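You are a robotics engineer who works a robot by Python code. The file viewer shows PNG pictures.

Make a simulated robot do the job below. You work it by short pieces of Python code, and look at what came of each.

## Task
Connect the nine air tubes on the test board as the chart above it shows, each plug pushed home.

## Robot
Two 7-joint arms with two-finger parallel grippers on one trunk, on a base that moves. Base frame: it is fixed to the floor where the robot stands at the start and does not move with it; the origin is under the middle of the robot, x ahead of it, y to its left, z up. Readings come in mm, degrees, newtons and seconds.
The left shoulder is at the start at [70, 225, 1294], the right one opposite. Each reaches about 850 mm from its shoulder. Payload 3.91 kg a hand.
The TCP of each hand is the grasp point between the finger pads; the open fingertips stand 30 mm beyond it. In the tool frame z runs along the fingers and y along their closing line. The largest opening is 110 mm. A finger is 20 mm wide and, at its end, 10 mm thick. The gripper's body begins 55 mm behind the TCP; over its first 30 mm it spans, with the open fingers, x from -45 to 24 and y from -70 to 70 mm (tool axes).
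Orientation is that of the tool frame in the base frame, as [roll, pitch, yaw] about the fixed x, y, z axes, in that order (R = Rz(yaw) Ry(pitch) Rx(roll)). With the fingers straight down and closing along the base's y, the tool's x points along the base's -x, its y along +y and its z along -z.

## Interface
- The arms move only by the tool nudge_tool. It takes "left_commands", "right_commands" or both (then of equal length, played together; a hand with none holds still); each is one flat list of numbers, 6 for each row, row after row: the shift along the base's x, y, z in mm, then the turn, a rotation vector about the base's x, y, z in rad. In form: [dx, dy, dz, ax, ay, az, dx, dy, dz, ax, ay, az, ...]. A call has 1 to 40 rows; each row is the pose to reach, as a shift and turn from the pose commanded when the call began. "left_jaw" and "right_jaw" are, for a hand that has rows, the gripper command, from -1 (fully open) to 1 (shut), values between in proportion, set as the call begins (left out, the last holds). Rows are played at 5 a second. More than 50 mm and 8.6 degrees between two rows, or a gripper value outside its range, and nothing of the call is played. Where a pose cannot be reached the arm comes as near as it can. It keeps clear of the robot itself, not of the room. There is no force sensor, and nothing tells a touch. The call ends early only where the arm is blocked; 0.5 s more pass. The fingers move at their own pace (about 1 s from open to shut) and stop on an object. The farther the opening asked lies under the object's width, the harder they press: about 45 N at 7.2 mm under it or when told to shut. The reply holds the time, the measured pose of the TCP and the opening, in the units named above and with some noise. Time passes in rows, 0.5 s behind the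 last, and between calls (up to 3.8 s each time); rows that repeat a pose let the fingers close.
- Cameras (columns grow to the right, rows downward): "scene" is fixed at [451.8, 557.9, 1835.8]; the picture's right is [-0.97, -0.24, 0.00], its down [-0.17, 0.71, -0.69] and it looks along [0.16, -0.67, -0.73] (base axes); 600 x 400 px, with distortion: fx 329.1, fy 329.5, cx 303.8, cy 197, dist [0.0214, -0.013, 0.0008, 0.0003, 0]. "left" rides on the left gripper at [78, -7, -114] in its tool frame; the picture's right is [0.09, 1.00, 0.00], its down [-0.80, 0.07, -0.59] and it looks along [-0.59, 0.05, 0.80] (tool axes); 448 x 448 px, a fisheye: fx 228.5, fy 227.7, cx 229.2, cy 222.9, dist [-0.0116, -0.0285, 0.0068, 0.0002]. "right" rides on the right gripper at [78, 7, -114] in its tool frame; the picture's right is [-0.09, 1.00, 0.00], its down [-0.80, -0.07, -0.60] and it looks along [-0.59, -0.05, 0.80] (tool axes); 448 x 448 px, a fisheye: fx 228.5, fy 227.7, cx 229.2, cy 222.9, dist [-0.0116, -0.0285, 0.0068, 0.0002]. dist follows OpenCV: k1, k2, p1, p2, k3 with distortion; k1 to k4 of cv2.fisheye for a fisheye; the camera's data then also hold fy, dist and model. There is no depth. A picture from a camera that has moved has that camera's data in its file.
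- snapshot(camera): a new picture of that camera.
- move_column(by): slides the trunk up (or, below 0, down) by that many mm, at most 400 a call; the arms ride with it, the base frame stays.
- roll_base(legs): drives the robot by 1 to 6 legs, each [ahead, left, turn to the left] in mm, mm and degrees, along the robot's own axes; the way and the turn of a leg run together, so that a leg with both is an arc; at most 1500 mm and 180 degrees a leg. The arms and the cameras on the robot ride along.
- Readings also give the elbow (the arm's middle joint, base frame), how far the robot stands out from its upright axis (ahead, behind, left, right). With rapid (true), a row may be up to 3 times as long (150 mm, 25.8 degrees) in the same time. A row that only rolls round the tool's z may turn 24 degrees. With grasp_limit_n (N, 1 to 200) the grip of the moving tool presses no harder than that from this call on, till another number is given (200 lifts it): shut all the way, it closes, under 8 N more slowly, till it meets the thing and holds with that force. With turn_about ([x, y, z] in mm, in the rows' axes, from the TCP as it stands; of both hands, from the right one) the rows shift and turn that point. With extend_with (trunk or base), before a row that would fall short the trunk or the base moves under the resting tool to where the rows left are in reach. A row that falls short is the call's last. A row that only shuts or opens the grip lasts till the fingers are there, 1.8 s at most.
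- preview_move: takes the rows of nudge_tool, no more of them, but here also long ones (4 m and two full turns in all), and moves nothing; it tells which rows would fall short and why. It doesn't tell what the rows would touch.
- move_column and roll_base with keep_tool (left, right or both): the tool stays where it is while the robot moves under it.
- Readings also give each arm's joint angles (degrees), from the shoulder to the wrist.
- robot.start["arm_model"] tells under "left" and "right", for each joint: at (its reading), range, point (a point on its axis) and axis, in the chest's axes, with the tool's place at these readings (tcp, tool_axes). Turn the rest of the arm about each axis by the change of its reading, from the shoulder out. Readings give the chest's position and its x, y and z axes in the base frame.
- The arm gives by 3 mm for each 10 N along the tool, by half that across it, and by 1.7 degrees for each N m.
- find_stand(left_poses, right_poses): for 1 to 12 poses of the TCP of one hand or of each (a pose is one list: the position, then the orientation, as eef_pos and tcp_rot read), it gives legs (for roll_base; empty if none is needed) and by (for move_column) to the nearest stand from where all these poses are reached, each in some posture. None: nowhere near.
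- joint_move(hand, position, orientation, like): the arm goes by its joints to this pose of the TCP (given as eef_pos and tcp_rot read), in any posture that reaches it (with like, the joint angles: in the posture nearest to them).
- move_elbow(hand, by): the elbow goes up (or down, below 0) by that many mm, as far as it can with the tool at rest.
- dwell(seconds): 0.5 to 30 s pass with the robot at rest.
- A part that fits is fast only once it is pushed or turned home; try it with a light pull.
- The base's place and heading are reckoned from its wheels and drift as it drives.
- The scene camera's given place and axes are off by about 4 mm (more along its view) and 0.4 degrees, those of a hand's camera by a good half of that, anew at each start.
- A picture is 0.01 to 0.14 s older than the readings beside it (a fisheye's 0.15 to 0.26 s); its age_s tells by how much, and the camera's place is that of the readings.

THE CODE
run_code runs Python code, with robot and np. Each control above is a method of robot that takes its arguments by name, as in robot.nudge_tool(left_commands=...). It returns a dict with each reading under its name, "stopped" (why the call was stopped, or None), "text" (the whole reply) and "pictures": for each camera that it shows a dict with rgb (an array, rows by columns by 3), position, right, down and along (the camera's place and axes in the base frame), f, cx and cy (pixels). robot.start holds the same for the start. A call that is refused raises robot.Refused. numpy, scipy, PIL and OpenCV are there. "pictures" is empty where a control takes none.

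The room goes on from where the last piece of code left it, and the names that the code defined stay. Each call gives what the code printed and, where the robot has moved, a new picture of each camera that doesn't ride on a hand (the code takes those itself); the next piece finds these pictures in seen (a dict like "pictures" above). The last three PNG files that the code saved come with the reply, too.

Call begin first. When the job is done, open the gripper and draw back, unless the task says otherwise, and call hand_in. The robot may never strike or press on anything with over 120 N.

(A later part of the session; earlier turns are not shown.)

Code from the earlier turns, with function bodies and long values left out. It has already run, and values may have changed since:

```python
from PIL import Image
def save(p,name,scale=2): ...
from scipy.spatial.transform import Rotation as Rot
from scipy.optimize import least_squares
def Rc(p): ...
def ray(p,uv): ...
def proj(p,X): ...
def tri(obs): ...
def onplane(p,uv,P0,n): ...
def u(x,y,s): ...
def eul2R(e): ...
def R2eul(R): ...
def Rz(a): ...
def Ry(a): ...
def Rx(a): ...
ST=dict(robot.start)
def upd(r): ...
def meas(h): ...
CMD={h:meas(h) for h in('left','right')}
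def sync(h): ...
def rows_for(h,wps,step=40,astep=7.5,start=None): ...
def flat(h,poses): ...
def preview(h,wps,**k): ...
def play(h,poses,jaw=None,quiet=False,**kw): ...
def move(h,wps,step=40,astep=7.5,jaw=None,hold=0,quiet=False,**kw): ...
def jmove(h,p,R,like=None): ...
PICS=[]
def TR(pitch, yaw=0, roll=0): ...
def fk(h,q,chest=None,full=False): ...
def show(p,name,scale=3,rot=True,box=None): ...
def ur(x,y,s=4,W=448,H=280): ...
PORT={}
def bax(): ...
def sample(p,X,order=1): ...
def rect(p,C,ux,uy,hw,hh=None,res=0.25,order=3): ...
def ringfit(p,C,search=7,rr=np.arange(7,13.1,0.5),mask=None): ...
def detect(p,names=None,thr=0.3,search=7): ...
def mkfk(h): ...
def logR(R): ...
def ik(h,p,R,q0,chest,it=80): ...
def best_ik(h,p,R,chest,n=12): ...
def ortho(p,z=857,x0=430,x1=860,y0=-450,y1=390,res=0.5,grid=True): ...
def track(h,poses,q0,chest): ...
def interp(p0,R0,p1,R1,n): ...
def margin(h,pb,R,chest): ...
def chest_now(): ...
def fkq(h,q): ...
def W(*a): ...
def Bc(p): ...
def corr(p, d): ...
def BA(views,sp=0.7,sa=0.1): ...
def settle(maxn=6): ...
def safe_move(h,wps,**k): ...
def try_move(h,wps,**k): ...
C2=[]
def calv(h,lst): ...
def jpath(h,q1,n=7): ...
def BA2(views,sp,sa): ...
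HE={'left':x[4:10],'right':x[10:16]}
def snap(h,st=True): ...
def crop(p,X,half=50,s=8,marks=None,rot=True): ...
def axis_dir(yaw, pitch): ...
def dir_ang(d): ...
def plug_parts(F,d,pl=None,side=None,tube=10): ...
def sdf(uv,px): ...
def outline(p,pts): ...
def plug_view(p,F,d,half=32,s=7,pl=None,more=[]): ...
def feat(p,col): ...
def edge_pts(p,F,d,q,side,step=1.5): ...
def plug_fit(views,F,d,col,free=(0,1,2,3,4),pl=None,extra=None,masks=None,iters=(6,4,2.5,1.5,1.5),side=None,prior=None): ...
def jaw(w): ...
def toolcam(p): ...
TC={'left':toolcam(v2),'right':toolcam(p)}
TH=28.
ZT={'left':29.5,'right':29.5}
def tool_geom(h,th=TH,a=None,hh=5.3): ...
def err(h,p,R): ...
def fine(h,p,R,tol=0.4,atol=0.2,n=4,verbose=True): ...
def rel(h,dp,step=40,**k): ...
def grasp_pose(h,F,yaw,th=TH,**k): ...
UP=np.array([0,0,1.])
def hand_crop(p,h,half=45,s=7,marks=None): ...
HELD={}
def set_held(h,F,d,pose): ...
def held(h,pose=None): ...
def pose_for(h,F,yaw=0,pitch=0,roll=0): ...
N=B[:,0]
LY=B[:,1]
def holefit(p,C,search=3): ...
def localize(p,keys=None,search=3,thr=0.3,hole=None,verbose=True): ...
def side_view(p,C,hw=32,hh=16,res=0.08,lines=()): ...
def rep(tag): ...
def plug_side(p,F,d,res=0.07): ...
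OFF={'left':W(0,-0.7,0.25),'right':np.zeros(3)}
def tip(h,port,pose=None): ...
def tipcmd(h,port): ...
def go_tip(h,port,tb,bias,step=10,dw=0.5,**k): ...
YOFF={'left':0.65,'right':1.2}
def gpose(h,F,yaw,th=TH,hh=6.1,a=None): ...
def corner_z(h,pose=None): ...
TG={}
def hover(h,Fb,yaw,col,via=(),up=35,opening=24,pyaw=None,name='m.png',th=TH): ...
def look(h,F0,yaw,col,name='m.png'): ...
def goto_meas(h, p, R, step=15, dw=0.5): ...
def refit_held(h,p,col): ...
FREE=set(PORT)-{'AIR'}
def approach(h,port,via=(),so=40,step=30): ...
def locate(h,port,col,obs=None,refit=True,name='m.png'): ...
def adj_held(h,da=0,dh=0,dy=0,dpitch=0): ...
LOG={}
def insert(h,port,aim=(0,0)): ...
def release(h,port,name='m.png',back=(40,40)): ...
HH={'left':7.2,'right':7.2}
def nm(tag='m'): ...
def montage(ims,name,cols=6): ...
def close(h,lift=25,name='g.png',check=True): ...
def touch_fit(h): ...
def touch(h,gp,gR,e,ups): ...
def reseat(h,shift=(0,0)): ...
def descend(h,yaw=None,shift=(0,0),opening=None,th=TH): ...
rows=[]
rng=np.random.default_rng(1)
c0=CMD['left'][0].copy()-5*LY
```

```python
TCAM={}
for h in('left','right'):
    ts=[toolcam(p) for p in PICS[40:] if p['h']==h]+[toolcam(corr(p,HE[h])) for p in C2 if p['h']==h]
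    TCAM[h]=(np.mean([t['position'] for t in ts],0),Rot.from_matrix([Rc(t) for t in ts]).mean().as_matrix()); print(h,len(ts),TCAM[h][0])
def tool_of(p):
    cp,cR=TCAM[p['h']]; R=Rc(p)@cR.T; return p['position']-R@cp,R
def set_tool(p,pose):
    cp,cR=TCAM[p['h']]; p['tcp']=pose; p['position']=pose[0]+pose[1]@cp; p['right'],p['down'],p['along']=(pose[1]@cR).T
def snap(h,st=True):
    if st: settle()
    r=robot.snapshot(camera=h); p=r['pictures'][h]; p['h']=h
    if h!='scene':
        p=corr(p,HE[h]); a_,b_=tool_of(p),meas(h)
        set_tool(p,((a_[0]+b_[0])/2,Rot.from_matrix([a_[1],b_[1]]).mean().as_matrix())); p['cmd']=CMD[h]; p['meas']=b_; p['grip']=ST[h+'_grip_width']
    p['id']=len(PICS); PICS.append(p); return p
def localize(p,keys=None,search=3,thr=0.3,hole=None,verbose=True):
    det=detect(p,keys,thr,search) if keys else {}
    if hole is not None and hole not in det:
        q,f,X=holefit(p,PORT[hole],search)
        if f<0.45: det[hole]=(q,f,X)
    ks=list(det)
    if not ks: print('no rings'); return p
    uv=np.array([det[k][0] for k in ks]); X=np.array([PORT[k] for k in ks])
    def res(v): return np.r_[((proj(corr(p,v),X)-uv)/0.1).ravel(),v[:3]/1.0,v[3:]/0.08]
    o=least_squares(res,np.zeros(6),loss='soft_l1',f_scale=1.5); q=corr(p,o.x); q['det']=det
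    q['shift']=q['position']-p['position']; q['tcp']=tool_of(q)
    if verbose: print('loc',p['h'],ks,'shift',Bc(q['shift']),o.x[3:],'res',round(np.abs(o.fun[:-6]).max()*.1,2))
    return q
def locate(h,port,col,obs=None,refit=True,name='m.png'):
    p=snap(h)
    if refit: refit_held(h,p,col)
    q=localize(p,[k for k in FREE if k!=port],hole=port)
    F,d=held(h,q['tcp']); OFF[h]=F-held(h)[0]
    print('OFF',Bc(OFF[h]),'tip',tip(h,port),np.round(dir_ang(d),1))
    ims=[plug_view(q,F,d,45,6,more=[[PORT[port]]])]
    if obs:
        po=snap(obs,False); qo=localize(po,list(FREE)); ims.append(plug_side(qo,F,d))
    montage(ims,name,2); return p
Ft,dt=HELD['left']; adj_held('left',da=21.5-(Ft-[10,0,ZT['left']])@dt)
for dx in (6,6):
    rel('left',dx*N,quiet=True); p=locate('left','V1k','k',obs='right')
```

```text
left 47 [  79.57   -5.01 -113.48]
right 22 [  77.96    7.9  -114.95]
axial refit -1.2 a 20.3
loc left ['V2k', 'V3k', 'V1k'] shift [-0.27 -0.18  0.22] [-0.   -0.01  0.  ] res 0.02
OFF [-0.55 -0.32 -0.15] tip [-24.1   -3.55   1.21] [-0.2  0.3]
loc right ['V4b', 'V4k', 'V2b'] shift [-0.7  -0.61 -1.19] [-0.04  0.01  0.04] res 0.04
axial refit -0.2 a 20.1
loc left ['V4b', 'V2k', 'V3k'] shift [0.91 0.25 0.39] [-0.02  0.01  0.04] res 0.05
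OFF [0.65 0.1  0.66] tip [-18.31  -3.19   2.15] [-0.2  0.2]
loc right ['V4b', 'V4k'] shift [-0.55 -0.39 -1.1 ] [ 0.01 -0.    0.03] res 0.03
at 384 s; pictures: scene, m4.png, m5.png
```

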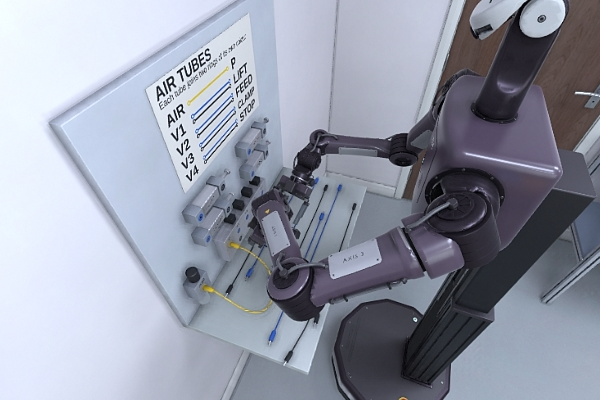

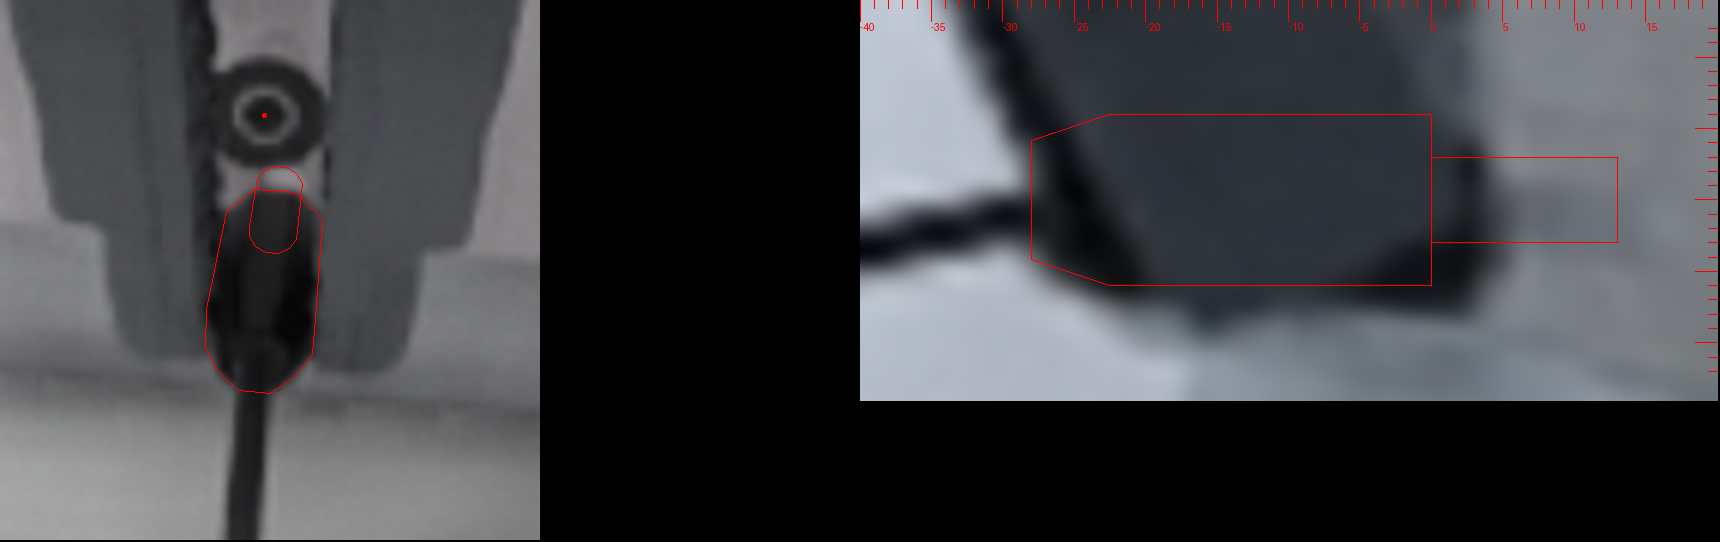

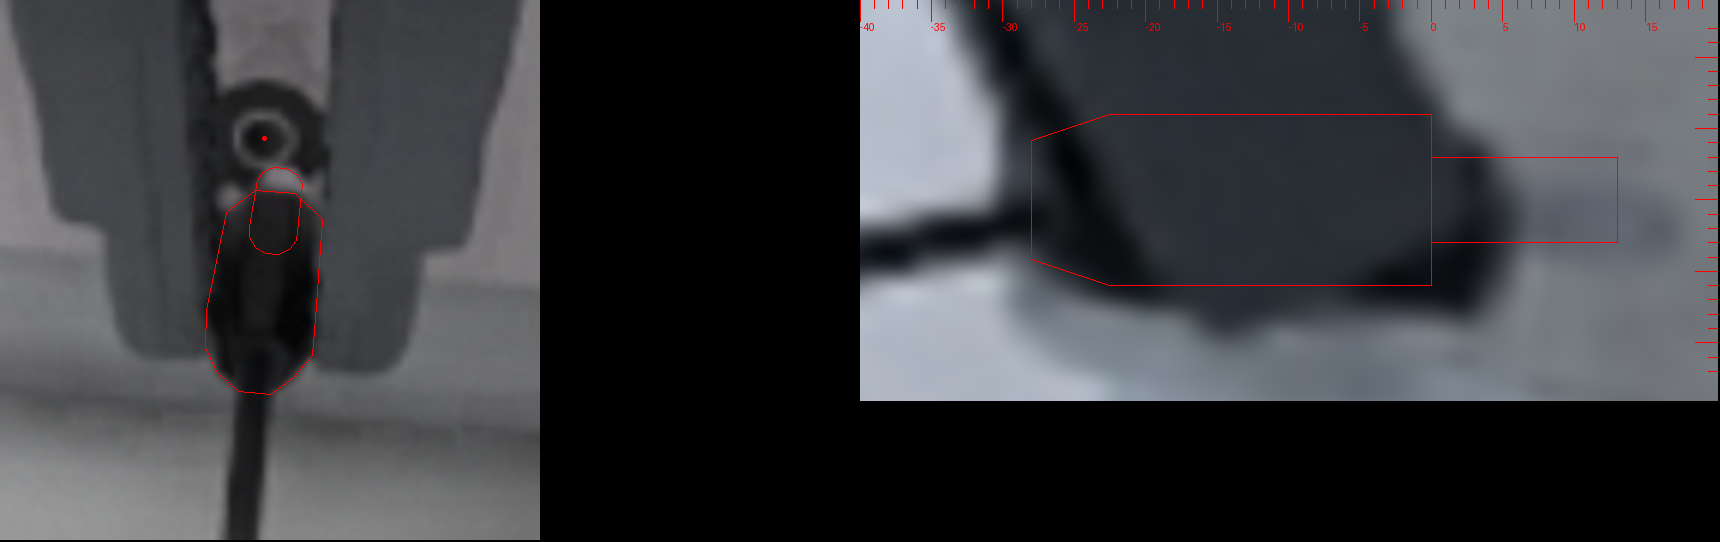

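```python
HH={'left':5.8,'right':5.8}; ZP=866.0
adj_held('left',2.6,-1.5)
def true_tip(h,port,q):
    F,d=held(h,q['tcp']); return Bc(F+13*d-PORT[port])
def insert(h,port,aim=(0,0),name='i.png'):
    ay,az=aim; OFF[h]=np.zeros(3) if h not in OFF else OFF[h]
    bias=tip(h,port)-tipcmd(h,port); bs=[]; offs=[]; keys=[k for k in FREE if k!=port and np.linalg.norm(PORT[k]-PORT[port])<200]
    o0=OFF[h].copy()
    for x in (-17,-14,-11):
        t=go_tip(h,port,(x,ay,az),bias); p=snap(h,False); q=localize(p,keys,hole=port,verbose=False)
        if 'det' not in q: q=p
        tt=true_tip(h,port,q); bs.append(tt-tipcmd(h,port)); offs.append(tt-t); bias=np.mean(bs,0)
        print(' fix',list(q.get('det',[])),tt,bs[-1])
    # from here on tip() is the best guess from the readings, and tipcmd()+bias that from the command
    off=np.mean(offs,0); OFF[h]=o0+W(off); bias=bias-off
    bias=0.6*bs[-1]+0.4*np.mean(bs[:-1],0)-off
    im0=plug_view(q,*held(h,q['tcp']),37,8,more=[[PORT[port]]])
    ok=False
    for k,(oy,oz) in enumerate([(0,0),(0,0),(0,1.3),(0,-1.3),(1.3,0),(-1.3,0)]):
        log=[]
        for x in (-4,-0.5,2,4.5,7,9):
            t=go_tip(h,port,(x,ay+oy,az+oz),bias); log.append(t)
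            if x-t[0]>4.5 or t[0]>4.6: break
        print('enter',k,[tuple(np.round(t,1).tolist()) for t in log])
        if t[0]>3.8: ok=True; break
        t=go_tip(h,port,(-3,ay,az),bias)
    if not ok:
        montage([im0,hand_crop(snap(h),h,37,8)],name,2); raise RuntimeError('no entry')
    yz=0.5*(t[1:]+np.array([ay+oy,az+oz])); log=[]
    for x in (11,13.5,16,18,20,22,23.5):
        t=go_tip(h,port,(x,yz[0],yz[1]-0.12*max(0,x-10)),bias); log.append(t[0])
        if x>=18 and t[0]>10.5 and abs(log[-1]-log[-2])<0.45 and x-t[0]>6: break
        if x-t[0]>10.5: break
    home=t.copy(); print('push',np.round(log,1),'at',t,'grip',ST[h+'_grip_width'])
    go_tip(h,port,(home[0]+1,*home[1:]),bias,dw=0)
    t=go_tip(h,port,(home[0]-3.2,*home[1:]),bias); print('pull',t)
    t2=go_tip(h,port,(home[0]+0.7,*home[1:]),bias)
    p=snap(h,False); q=localize(p,keys,verbose=False) if keys else p
    if 'det' in q: print('camera at home',true_tip(h,port,q),list(q['det']))
    LOG[port]=dict(home=home,pull=t,log=log)
    good=home[0]>10.5 and home[0]-t[0]<0.6
    montage([im0,plug_view(q,*held(h,q['tcp']),37,8)],name,2)
    print('GOOD' if good else 'DOUBT'); return good
if insert('left','V1k'):
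    release('left','V1k')
    po=snap('right',False); qo=localize(po,list(FREE)); montage([plug_side(qo,PORT['V1k'],N)],'r.png',1)
```

```text
fix ['V4b', 'V2k', 'V3k', 'V1k'] [-17.49  -1.13  -0.15] [-3.56  0.64 -0.57]
 fix ['V4b', 'V2k', 'V3k'] [-13.33   0.68  -0.3 ] [-2.89  1.31 -0.87]
 fix ['V4b', 'V2k', 'V3k'] [-10.98  -1.27  -0.36] [-3.21 -0.3  -1.07]
enter 0 [(-4.1, 1.1, 0.3), (1.3, 1.9, -0.4), (2.7, 0.1, 0.3), (4.0, 0.2, -0.2), (6.9, 1.5, -0.1)]
push [ 7.6  8.4 12.2 11.7 11.7] at [11.74 -0.48 -0.06] grip 11.3
pull [11.63 -0.37 -0.03]
camera at home [12.55 -0.   -0.27] ['V4b', 'V2k', 'V3k', 'V3b']
GOOD
loc right ['V4b', 'V4k', 'V2b'] shift [-0.48 -0.23 -0.86] [-0.07 -0.    0.02] res 0.09
at 405 s; pictures: scene, i6.png, r8.png
```

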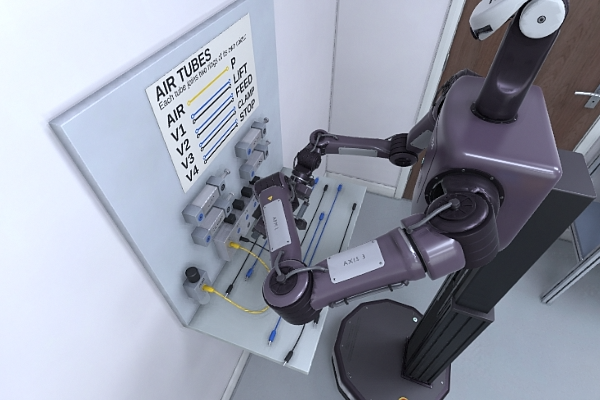

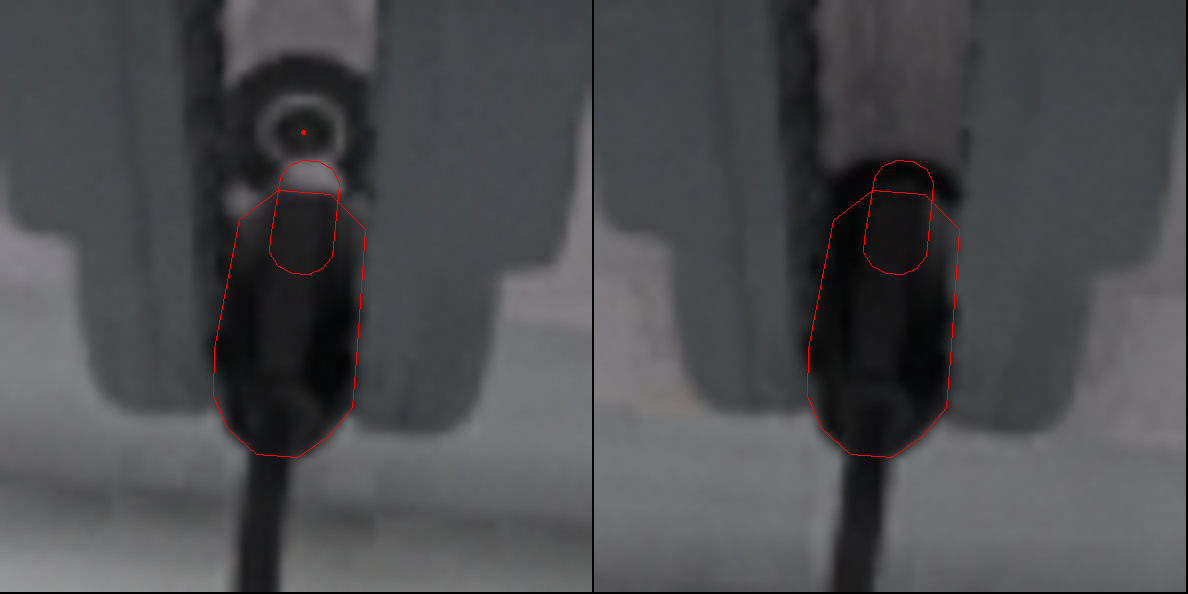

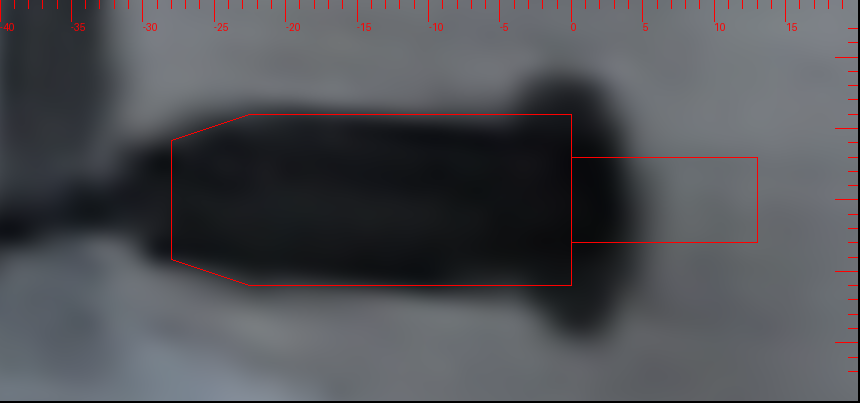

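```python
def touch_fit(h):
    T=TG[h]; th=T['th']
    p=snap(h,False); zc=corner_z(h,p['tcp']); d0=axis_dir(T['yaw'],0); ray_=T['F']-T['pic']['position']; F0=T['F']+ray_*(zc+HH[h]-T['F'][2])/ray_[2]
    F,d,y,e,q=plug_fit([p],F0,d0,T['col'],free=(0,1,3),iters=(4,3,2.5,1.5,1.5),prior=[.3,.3,0,.3,0])
    tp,tR=p['tcp']; Ft=tR.T@(F-tp); g=tool_geom(h,th); c=np.array([10,0,ZT[h]])
    a=(Ft-c)@g[1]; print('plug',y,'in tool: a',round(a,1),'y',round(Ft[1],1),'fit',round(e,2))
    T.update(a=a,pic0=p,F1=F,d1=d,yt=Ft[1]-YOFF[h]); return a
def reseat(h,shift=(0,0)):
    T=TG[h]
    for it in range(3):
        if 20.8<T['a']<25.2: return True
        da=T['a']-23; dy=T['yt']; cp,cR=CMD[h]; tR=cR
        dp=axis_dir(T['gyaw'],0)*da+ (tR[:,1]*dy+W(shift[0],shift[1],0))*0.7
        rel(h,6*UP,quiet=True); rel(h,dp,quiet=True); rel(h,-4.5*UP,step=3,quiet=True); upd(robot.dwell(seconds=0.5)); z0=corner_z(h)
        rel(h,-1.5*UP,quiet=True); upd(robot.dwell(seconds=0.5)); z1=corner_z(h)
        if abs(z1-z0)>0.3: rel(h,-1*UP,quiet=True); upd(robot.dwell(seconds=0.5))
        print('reseat',z0,z1,corner_z(h)); touch_fit(h)
    return 20<T['a']<26
def descend(h,yaw=None,shift=(0,0),opening=None,th=TH):
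    T=TG[h]; yaw=T['yaw'] if yaw is None else yaw; T['gyaw']=yaw; T['th']=th
    gp,gR=gpose(h,T['F']+W(shift[0],shift[1],0),yaw,th,hh=5.8,a=23); gp=gp+UP*(860-corner_z(h,(gp,gR)))
    if opening: move(h,[CMD[h]],jaw=jaw(opening),hold=2,quiet=True)
    es=[]
    for up in (22,17,13,9):
        e=np.mean(es[-2:],0) if es else CMD[h][0]-meas(h)[0]
        move(h,[(gp+up*UP+e,gR)],step=12,quiet=True); upd(robot.dwell(seconds=0.5)); es.append(CMD[h][0]-meas(h)[0])
    zc=touch(h,gp,gR,np.mean(es[1:],0),(2,0,-1.4,-2.8,-4.2,-5.4))
    touch_fit(h)
    if zc>862.4:
        print('TIPS STOP HIGH'); montage([plug_view(T['pic0'],T['F1'],T['d1'],50,8)],'t.png',1); return False
    return reseat(h,shift)
def touch(h,gp,gR,e,ups):
    zs=[]
    for i,up in enumerate(ups):
        move(h,[(gp+up*UP+e,gR)],step=5,quiet=True); upd(robot.dwell(seconds=0.5)); zs.append(corner_z(h))
        if i>=2 and abs(zs[-2]-zs[-1])<0.25 and zs[-1]-(corner_z(h,(gp,gR))+up)>1.2: break
        if i>=2 and abs(zs[-3]-zs[-1])<0.3 and abs(zs[-2]-zs[-1])<0.3: break
    print('corner z',np.array(zs),'xy err',Bc(meas(h)[0]-gp)[:2]); return zs[-1]
def close(h,lift=25,name='g.png',check=True):
    T=TG[h]
    move(h,[CMD[h]],jaw=1,hold=5,quiet=True); w=ST[h+'_grip_width']
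    p1=snap(h,False); tp,tR=p1['tcp']
    dt=tR.T@axis_dir(T['gyaw'],0); dt[1]=0; dt/=np.linalg.norm(dt); upt=np.cross(dt,[0,1.,0]); upt*=np.sign(upt@tool_geom(h)[2])
    HELD[h]=(np.array([10,YOFF[h],ZT[h]])+T['a']*dt+HH[h]*upt,dt)
    if check and not 10.3<w<12.6:
        print('grip',w); montage([plug_view(T['pic0'],T['F1'],T['d1'],37,8),hand_crop(p1,h,37,8)],name,2); raise RuntimeError('bad grip')
    rel(h,lift*UP,step=10,quiet=True); p2=snap(h); print('grip',w,ST[h+'_grip_width'])
    refit_held(h,p2,T['col'])
    montage([plug_view(T['pic0'],T['F1'],T['d1'],37,7),plug_view(p1,*held(h,p1['tcp']),37,7),plug_view(p2,*held(h,p2['tcp']),37,7)],name,3)
def release(h,port,name='m.png',back=(40,40),pic=False):
    move(h,[CMD[h]],jaw=jaw(24),hold=3,quiet=True)
    rel(h,-10*N+20*UP,step=10,quiet=True); rel(h,-back[0]*N+back[1]*UP,step=25,quiet=True)
    FREE.discard(port)
    if pic:
        p=snap(h); q=localize(p,list(FREE),verbose=False) if FREE else p
        big=np.array(Image.fromarray(p['rgb']).crop((44,0,404,240)).resize((900,600),Image.BICUBIC).rotate(180))
        montage([big,plug_view(q,PORT[port],N,30,10)],name,2); return p
def shelf(h,pb,R=None,via=()):
    safe_move(h,list(via)+[(W(pb),TR(8,0) if R is None else R)],quiet=True); p=snap(h); ortho(p,z=ZP,res=0.6).save(nm('o')); return p
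safe_move('right',[(W(660,-220,1030),TR(45,50)),(W(660,-400,1020),TR(35,10))],quiet=True)
shelf('left',(640,60,1090))
p=hover('left',(594,-195),-90,'b',via=[(W(620,0,1040),TR(28,-45))])
```

```text
left t 413.0 pos [ 570.5 -233.2  923.2] err [ 0.08  2.07 -2.44] aerr [-0.07  0.27 -0.15] grip 24.3 q [69.9, 4.1, -112.9, 75.7, -34.9, -4.0, 68.2]
plug [ 593.98 -195.25  866.    -90.16    0.  ] 0.11
at 415 s; pictures: scene, o9.png, m10.png
```

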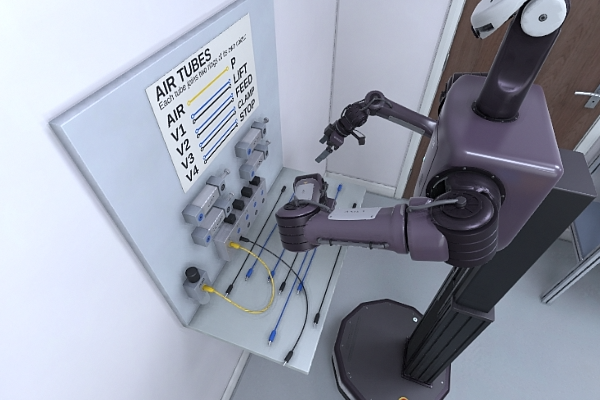

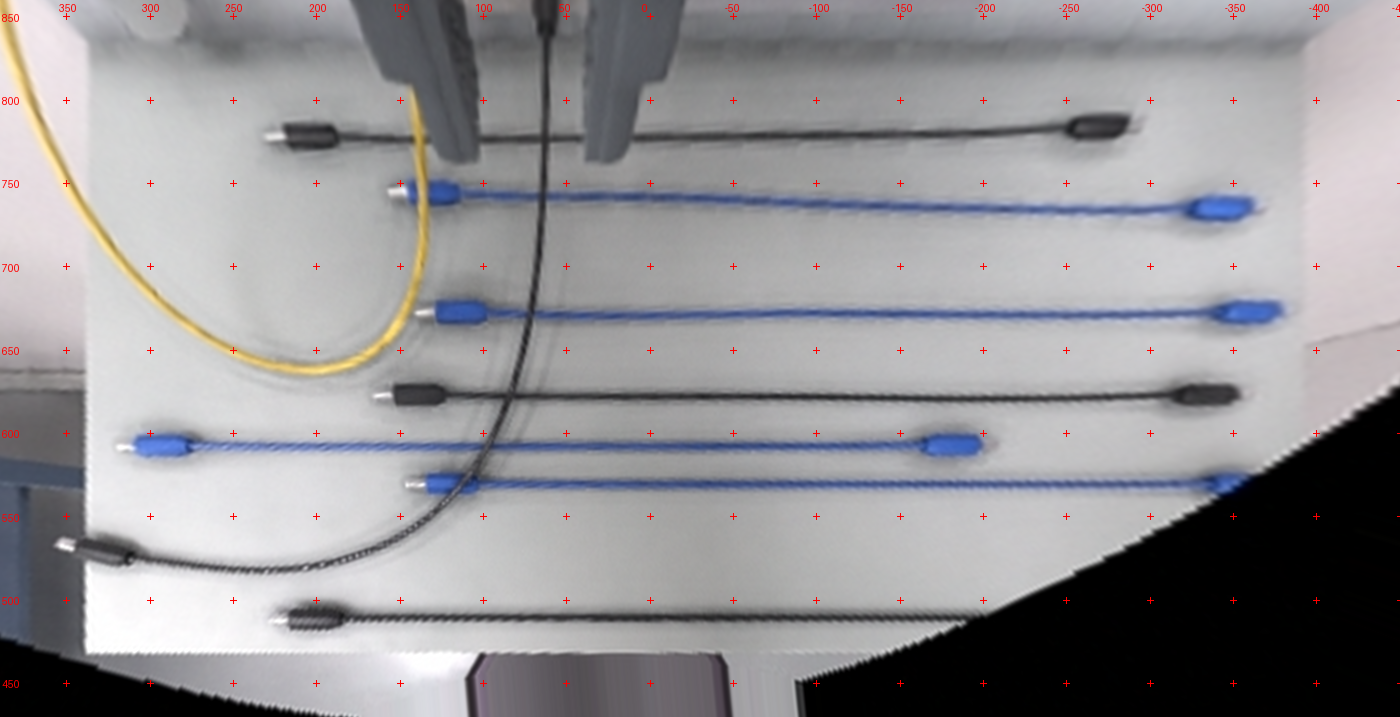

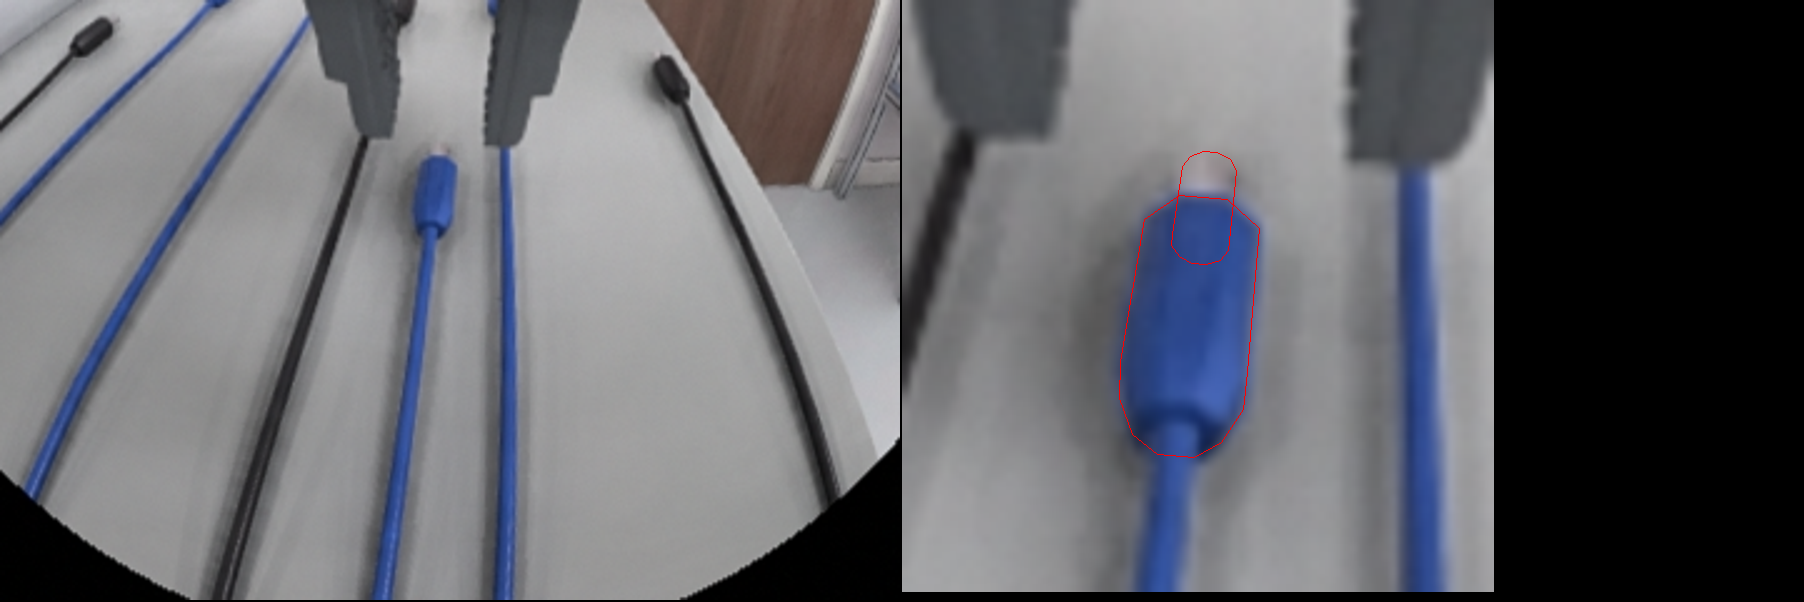

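```python
safe_move('left',[(W(600,-120,1020),TR(28,-80)),(W(620,200,1100),TR(35,-45))],quiet=True)
p=hover('right',(625,-347),-90,'k',via=[(W(640,-350,990),TR(28,-45))])
```

```text
right t 421.4 pos [ 582.2 -390.3  924.5] err [-1.3  -0.56 -1.14] aerr [-0.1   0.01 -0.11] grip 24.4 q [5.0, 26.5, -26.8, 93.1, 2.6, -97.6, 111.8]
plug [ 624.55 -348.47  866.    -90.28    0.  ] 0.12
at 422 s; pictures: scene, m11.png
```

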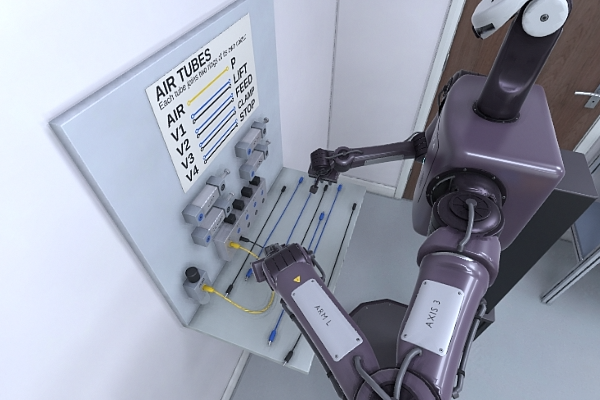

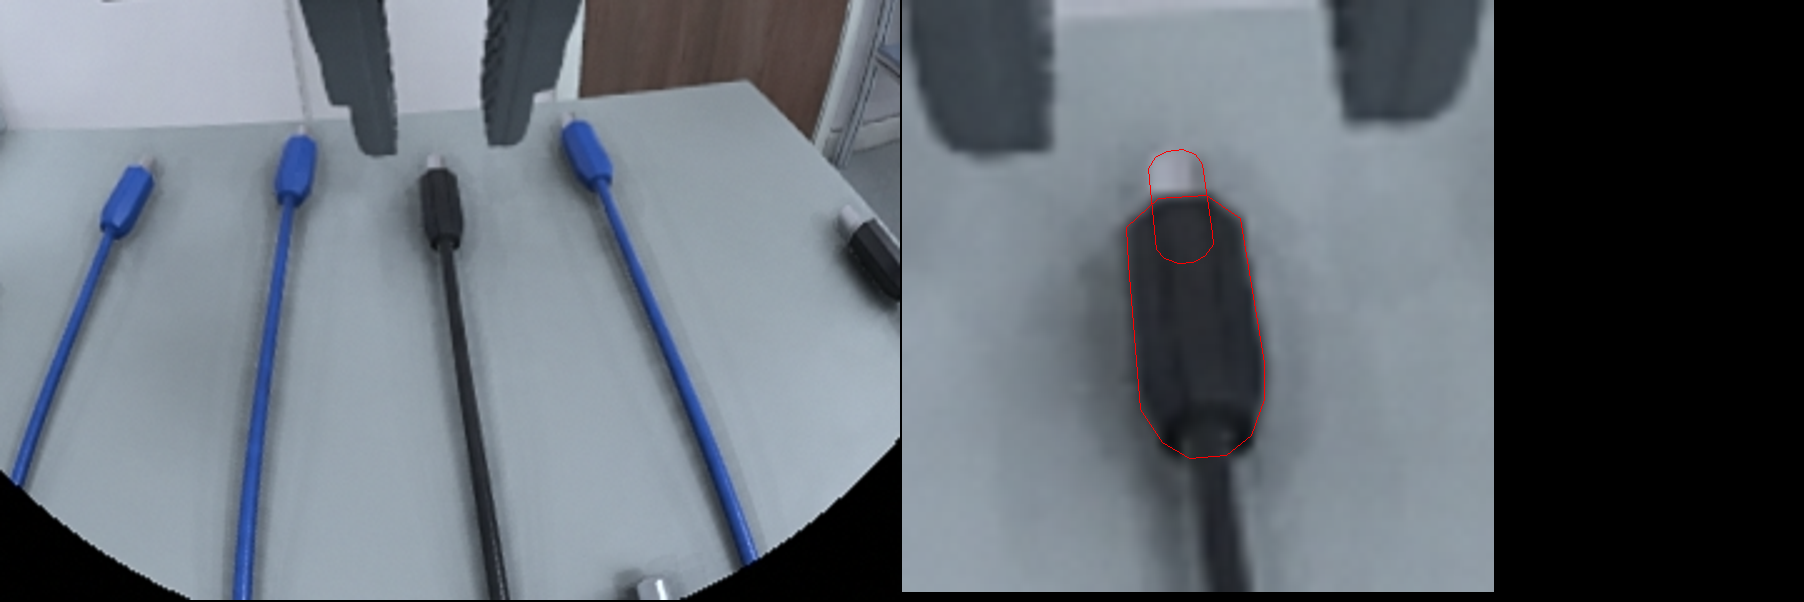

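```python
YOFF['right']=0.4
if descend('right'):
    close('right')
    p=PICS[-1]; F,d=held('right',p['tcp'])
    F2,d2,y,e,q=plug_fit([p],F,d,'k',free=(0,1),iters=(2.5,1.5,1.5)); print(p['tcp'][1].T@(F2-F),e)
    Image.fromarray(plug_view(p,F,d,30,14)).save(nm())
```

```text
corner z [863.67 861.17 860.77 860.79] xy err [2.3 1.1]
plug [ 625.67 -348.31  866.1   -90.08    0.  ] in tool: a 24.2 y -1.3 fit 0.22
grip 11.1 11.1
axial refit 0.6 a 24.8
[ 0.07 -0.28 -0.04] 0.14611353668594423
at 435 s; pictures: scene, g12.png, m13.png
```

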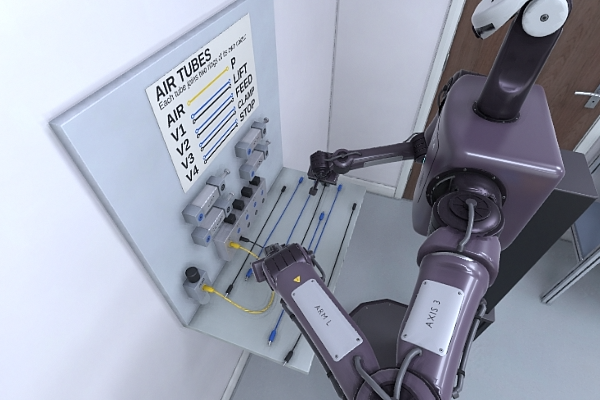

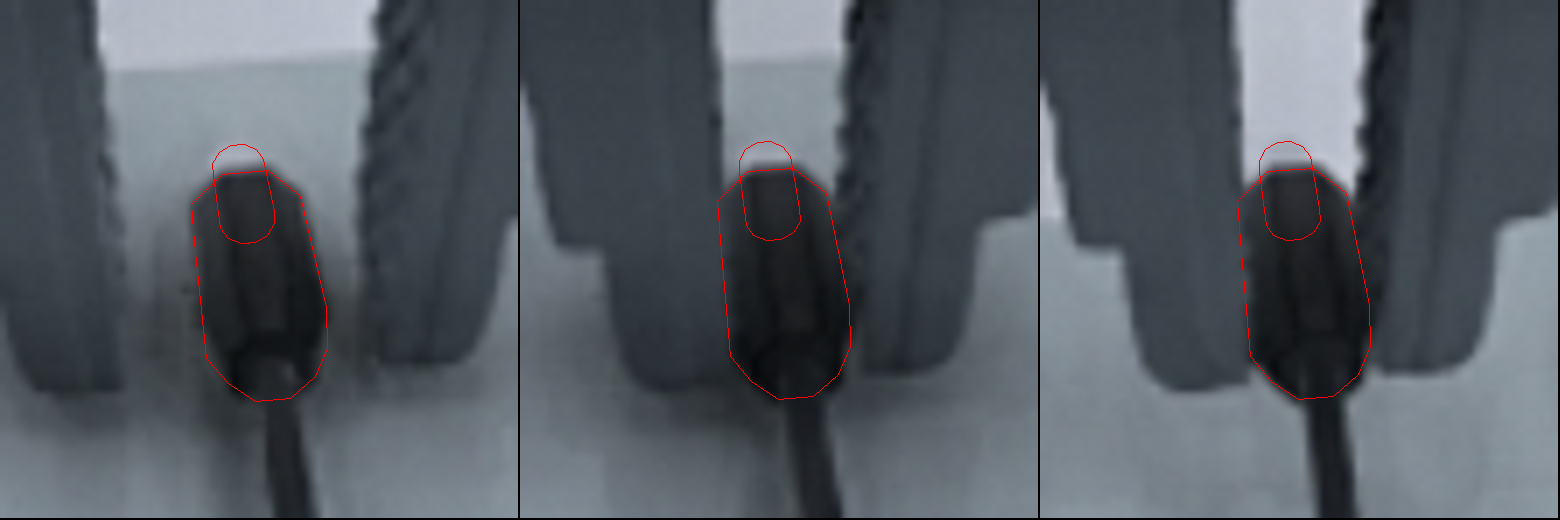

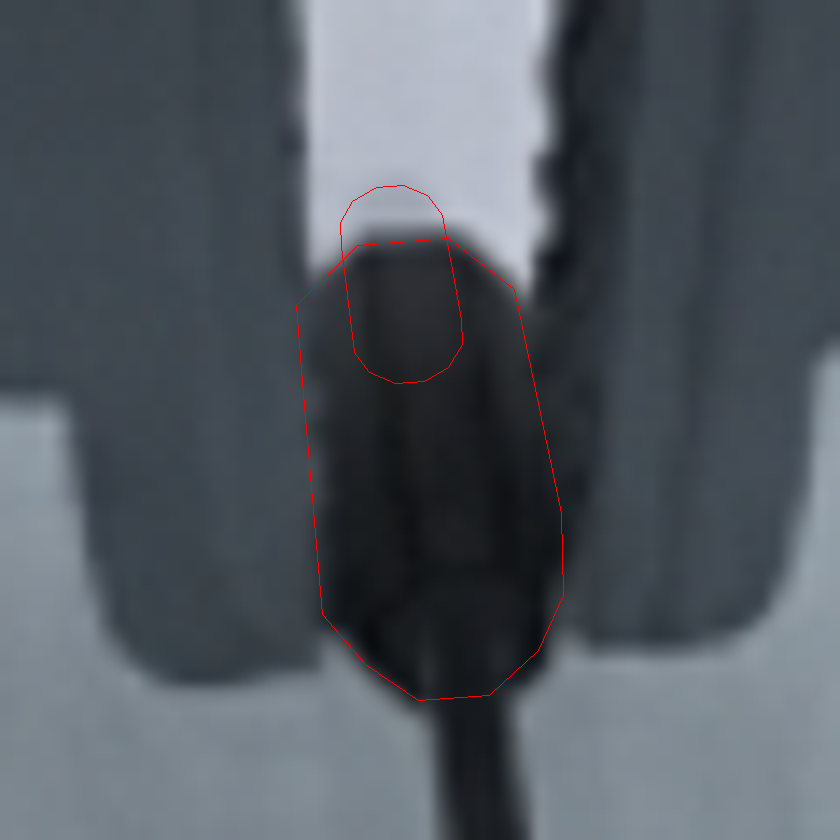

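```python
YOFF['right']=0.0; adj_held('right',dy=-0.4)
approach('right','V3k',via=[pose_for('right',W(640,-300,950),-80),pose_for('right',W(700,-150,965),-35),pose_for('right',W(745,-65,955),0)],so=35)
safe_move('left',[(W(660,130,1080),TR(45,-65)),(W(685,70,1025),TR(45,-70))],jaw=-1)
p=locate('right','V3k','k',obs='left'); show(PICS[-1],nm('o'),box=(0,0,448,280),scale=3)
```

```text
right t 439.1 pos [ 727.4 -141.1  967.6] err [ 1.69  1.38 -0.54] aerr [-0.   -0.02  0.19] grip 11.1 q [28.1, 15.1, -47.0, 83.6, -30.7, -69.4, 76.6]
left t 441.3 pos [ 686.4   -8.2 1023.7] err [-2.12 -0.36 -1.3 ] aerr [-0.42  0.04 -0.05] grip 110.0 q [75.1, 53.3, -107.3, 100.8, -21.8, 6.6, 62.8]
axial refit -0.4 a 24.4
loc right ['V4k', 'V2k', 'V3k'] shift [ 0.65 -0.31 -0.5 ] [ 0. -0. -0.] res 0.09
OFF [ 0.66  0.34 -0.32] tip [-20.92   1.25  -2.54] [0.2 0. ]
loc left ['V2k', 'V1b'] shift [ 1.1   0.18 -0.54] [-0.01  0.04  0.  ] res 0.04
at 443 s; pictures: scene, m14.png, o15.png
```

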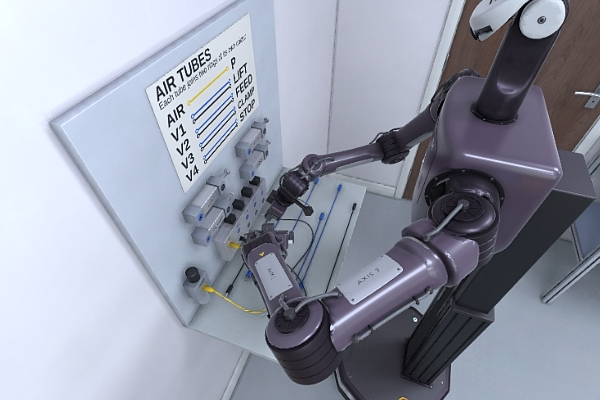

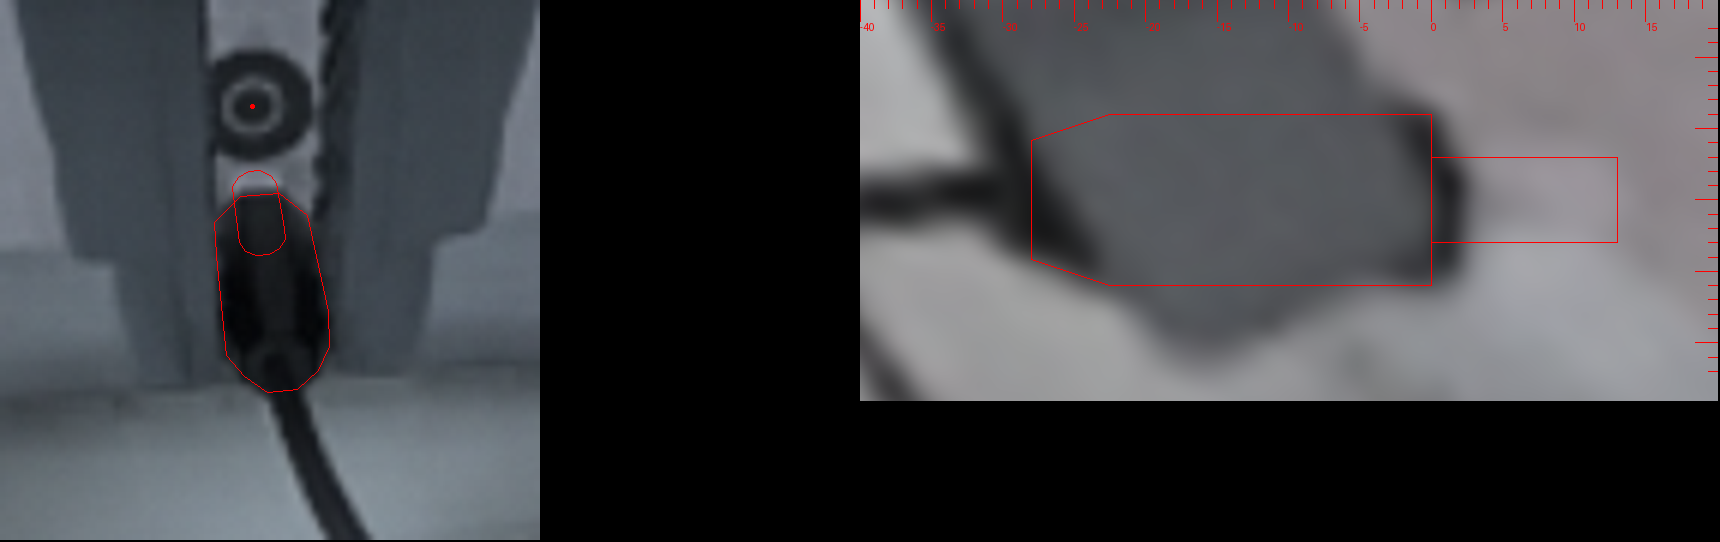

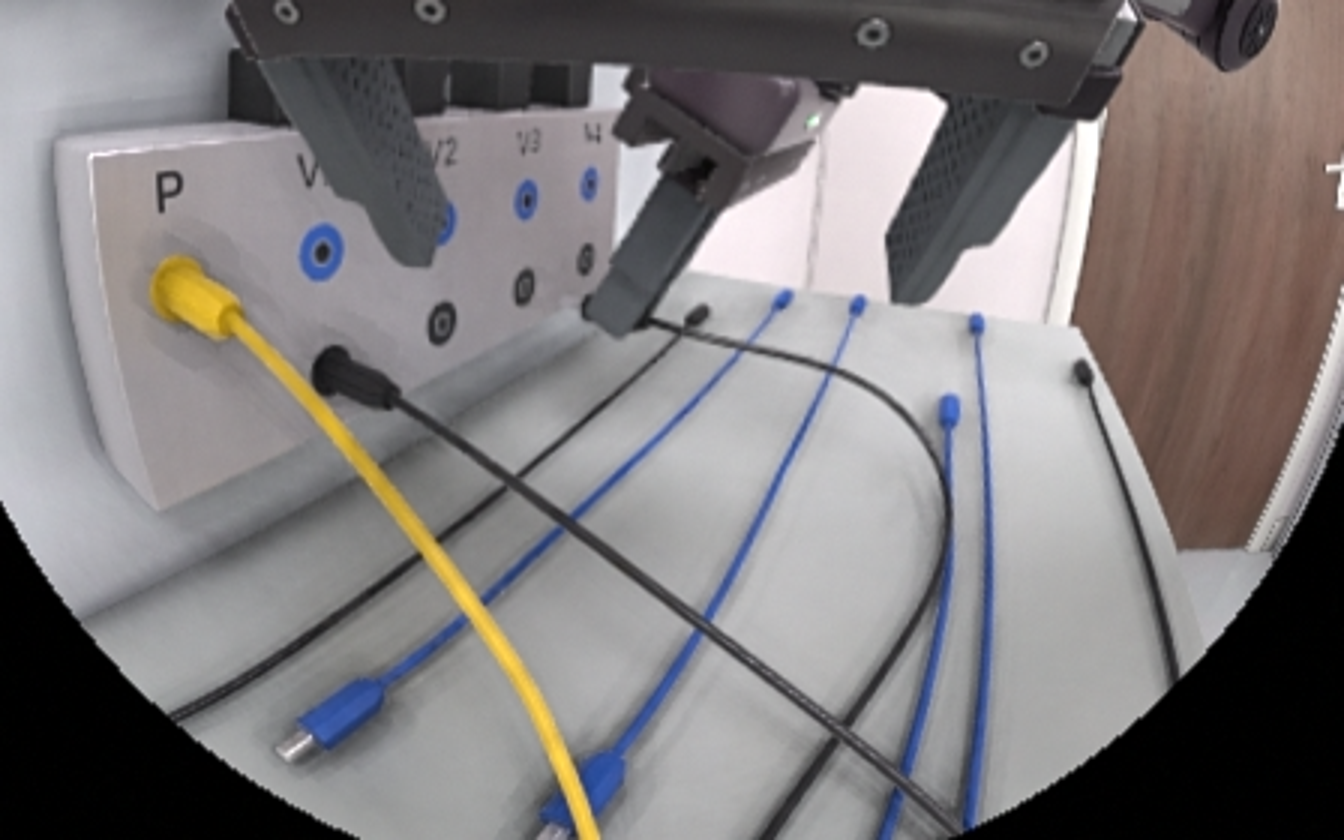

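```python
if insert('right','V3k'):
    release('right','V3k')
    safe_move('right',[(W(680,-250,1040),TR(30,0)),(W(660,-400,1020),TR(35,10))],quiet=True)
    po=snap('left'); qo=localize(po,list(FREE)); montage([plug_side(qo,PORT['V3k'],N)],'r.png',1)
    move('left',[CMD['left']],jaw=jaw(24),quiet=True)
    shelf('left',(640,60,1090),via=[(W(660,70,1080),TR(30,-40))])
```

```text
fix ['V4k', 'V2k'] [-16.91   0.07  -0.41] [ 0.91  0.98 -2.64]
 fix ['V4k', 'V2k'] [-13.16  -0.73   1.43] [ 1.75  0.25 -1.21]
 fix ['V4k', 'V2k'] [-11.12   0.64   0.55] [ 1.21  1.26 -1.37]
enter 0 [(-3.0, -1.8, -0.9), (-0.8, -1.2, 0.4), (1.8, -2.1, -0.5), (4.9, -0.1, -0.9)]
push [ 8.3  9.7 10.9 14.2 14.3 14.4] at [14.36 -0.05 -1.88] grip 11.1
pull [14.27  1.06 -1.59]
camera at home [13.64 -0.24 -1.02] ['V4k', 'V2k', 'V1b']
GOOD
loc left ['V2k', 'V1b'] shift [ 0.76  1.09 -0.32] [-0.04  0.01 -0.03] res 0.09
at 472 s; pictures: scene, i16.png, r17.png, o18.png
```

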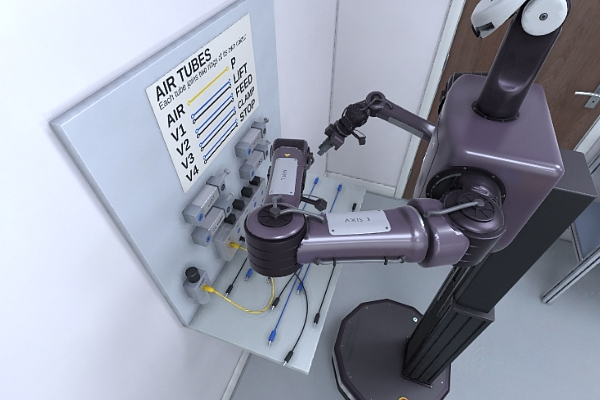

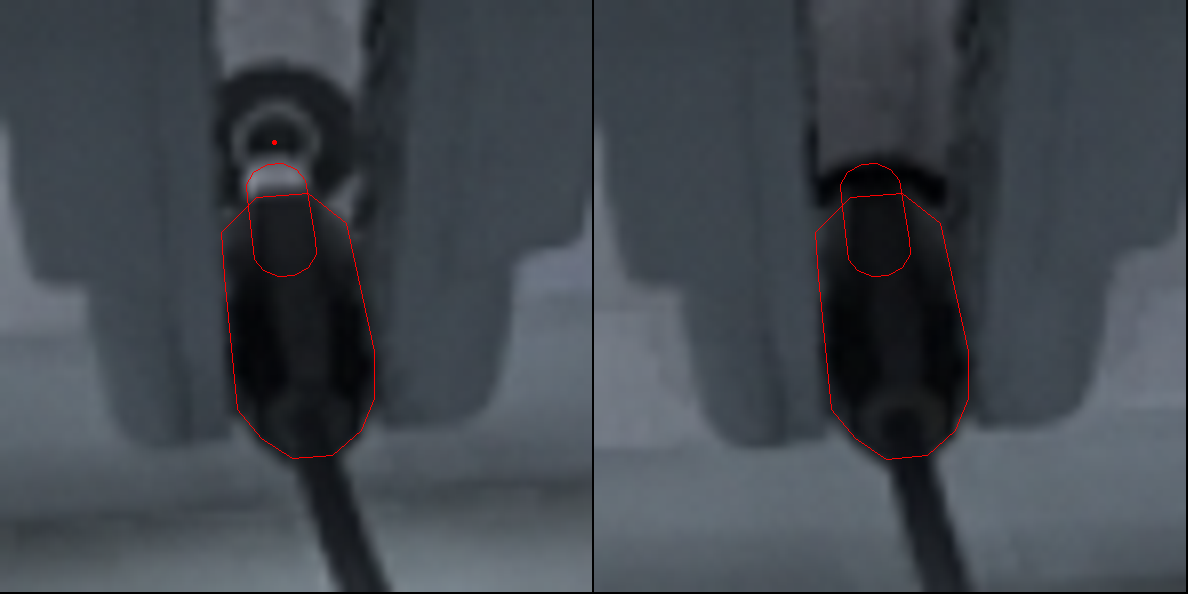

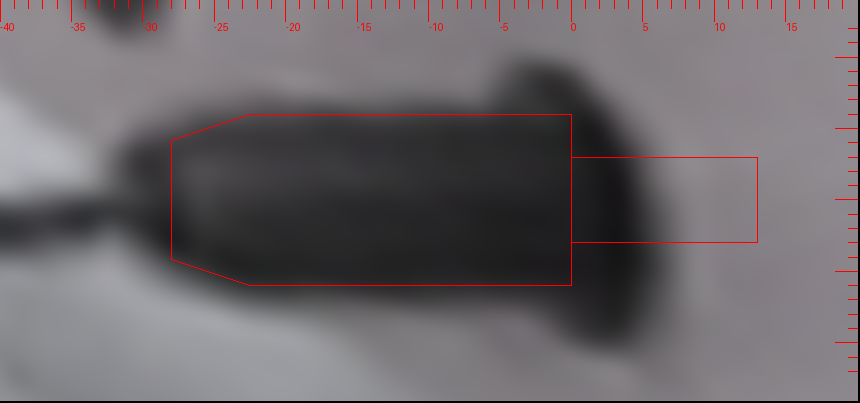

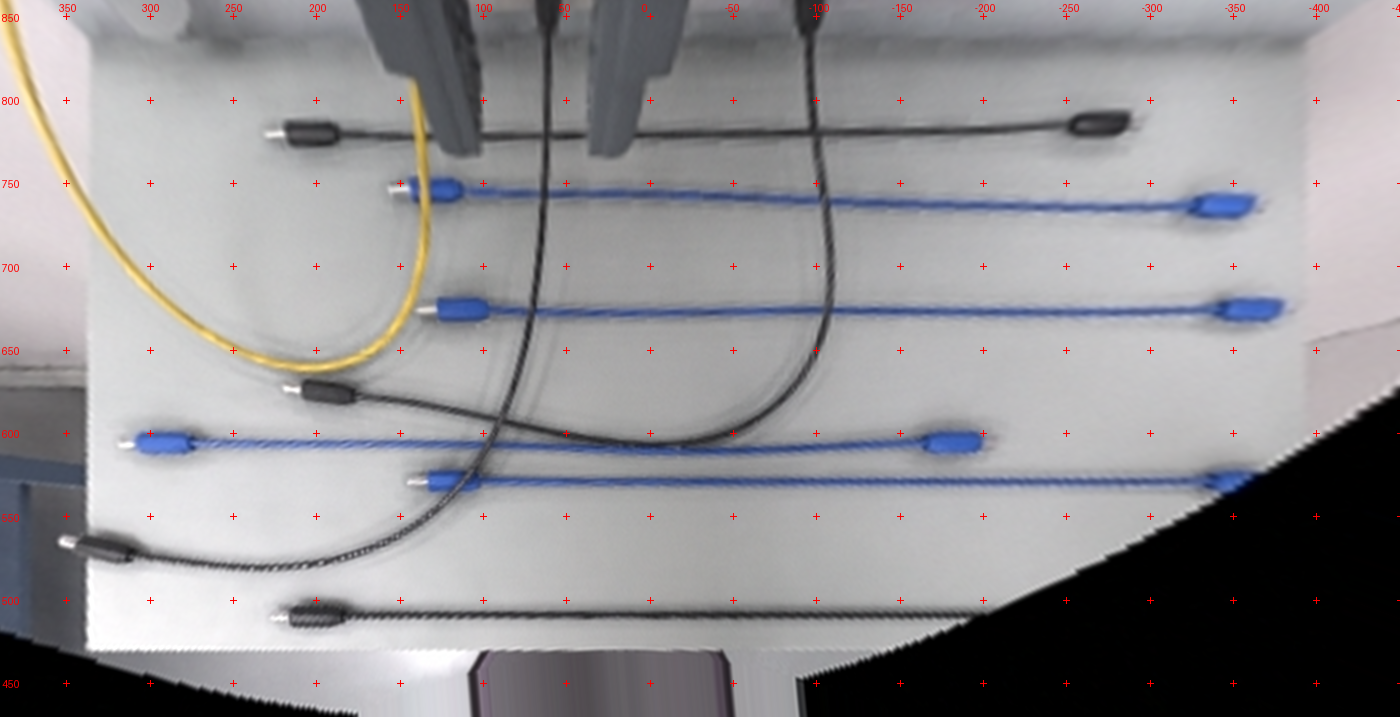

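```python
HH['right']=6.4
p=hover('left',(594,-195),-90,'b',via=[(W(620,0,1040),TR(28,-45))],opening=21)
if descend('left',shift=(2,0)):
    close('left')
```

```text
left t 474.9 pos [ 568.2 -232.5  925.9] err [-2.22  2.77  0.26] aerr [-0.28  0.21 -0.31] grip 21.5 q [74.9, 2.0, -120.6, 77.0, -29.0, -0.9, 74.5]
plug [ 594.1  -196.81  866.    -88.95    0.  ] 0.12
corner z [861.69 860.88 860.78] xy err [-0.82 -0.35]
plug [ 594.49 -196.07  866.33  -89.63    0.  ] in tool: a 21.8 y 0.5 fit 0.13
grip 11.3 11.3
axial refit 0.2 a 22.0
at 488 s; pictures: scene, m19.png, g20.png
```

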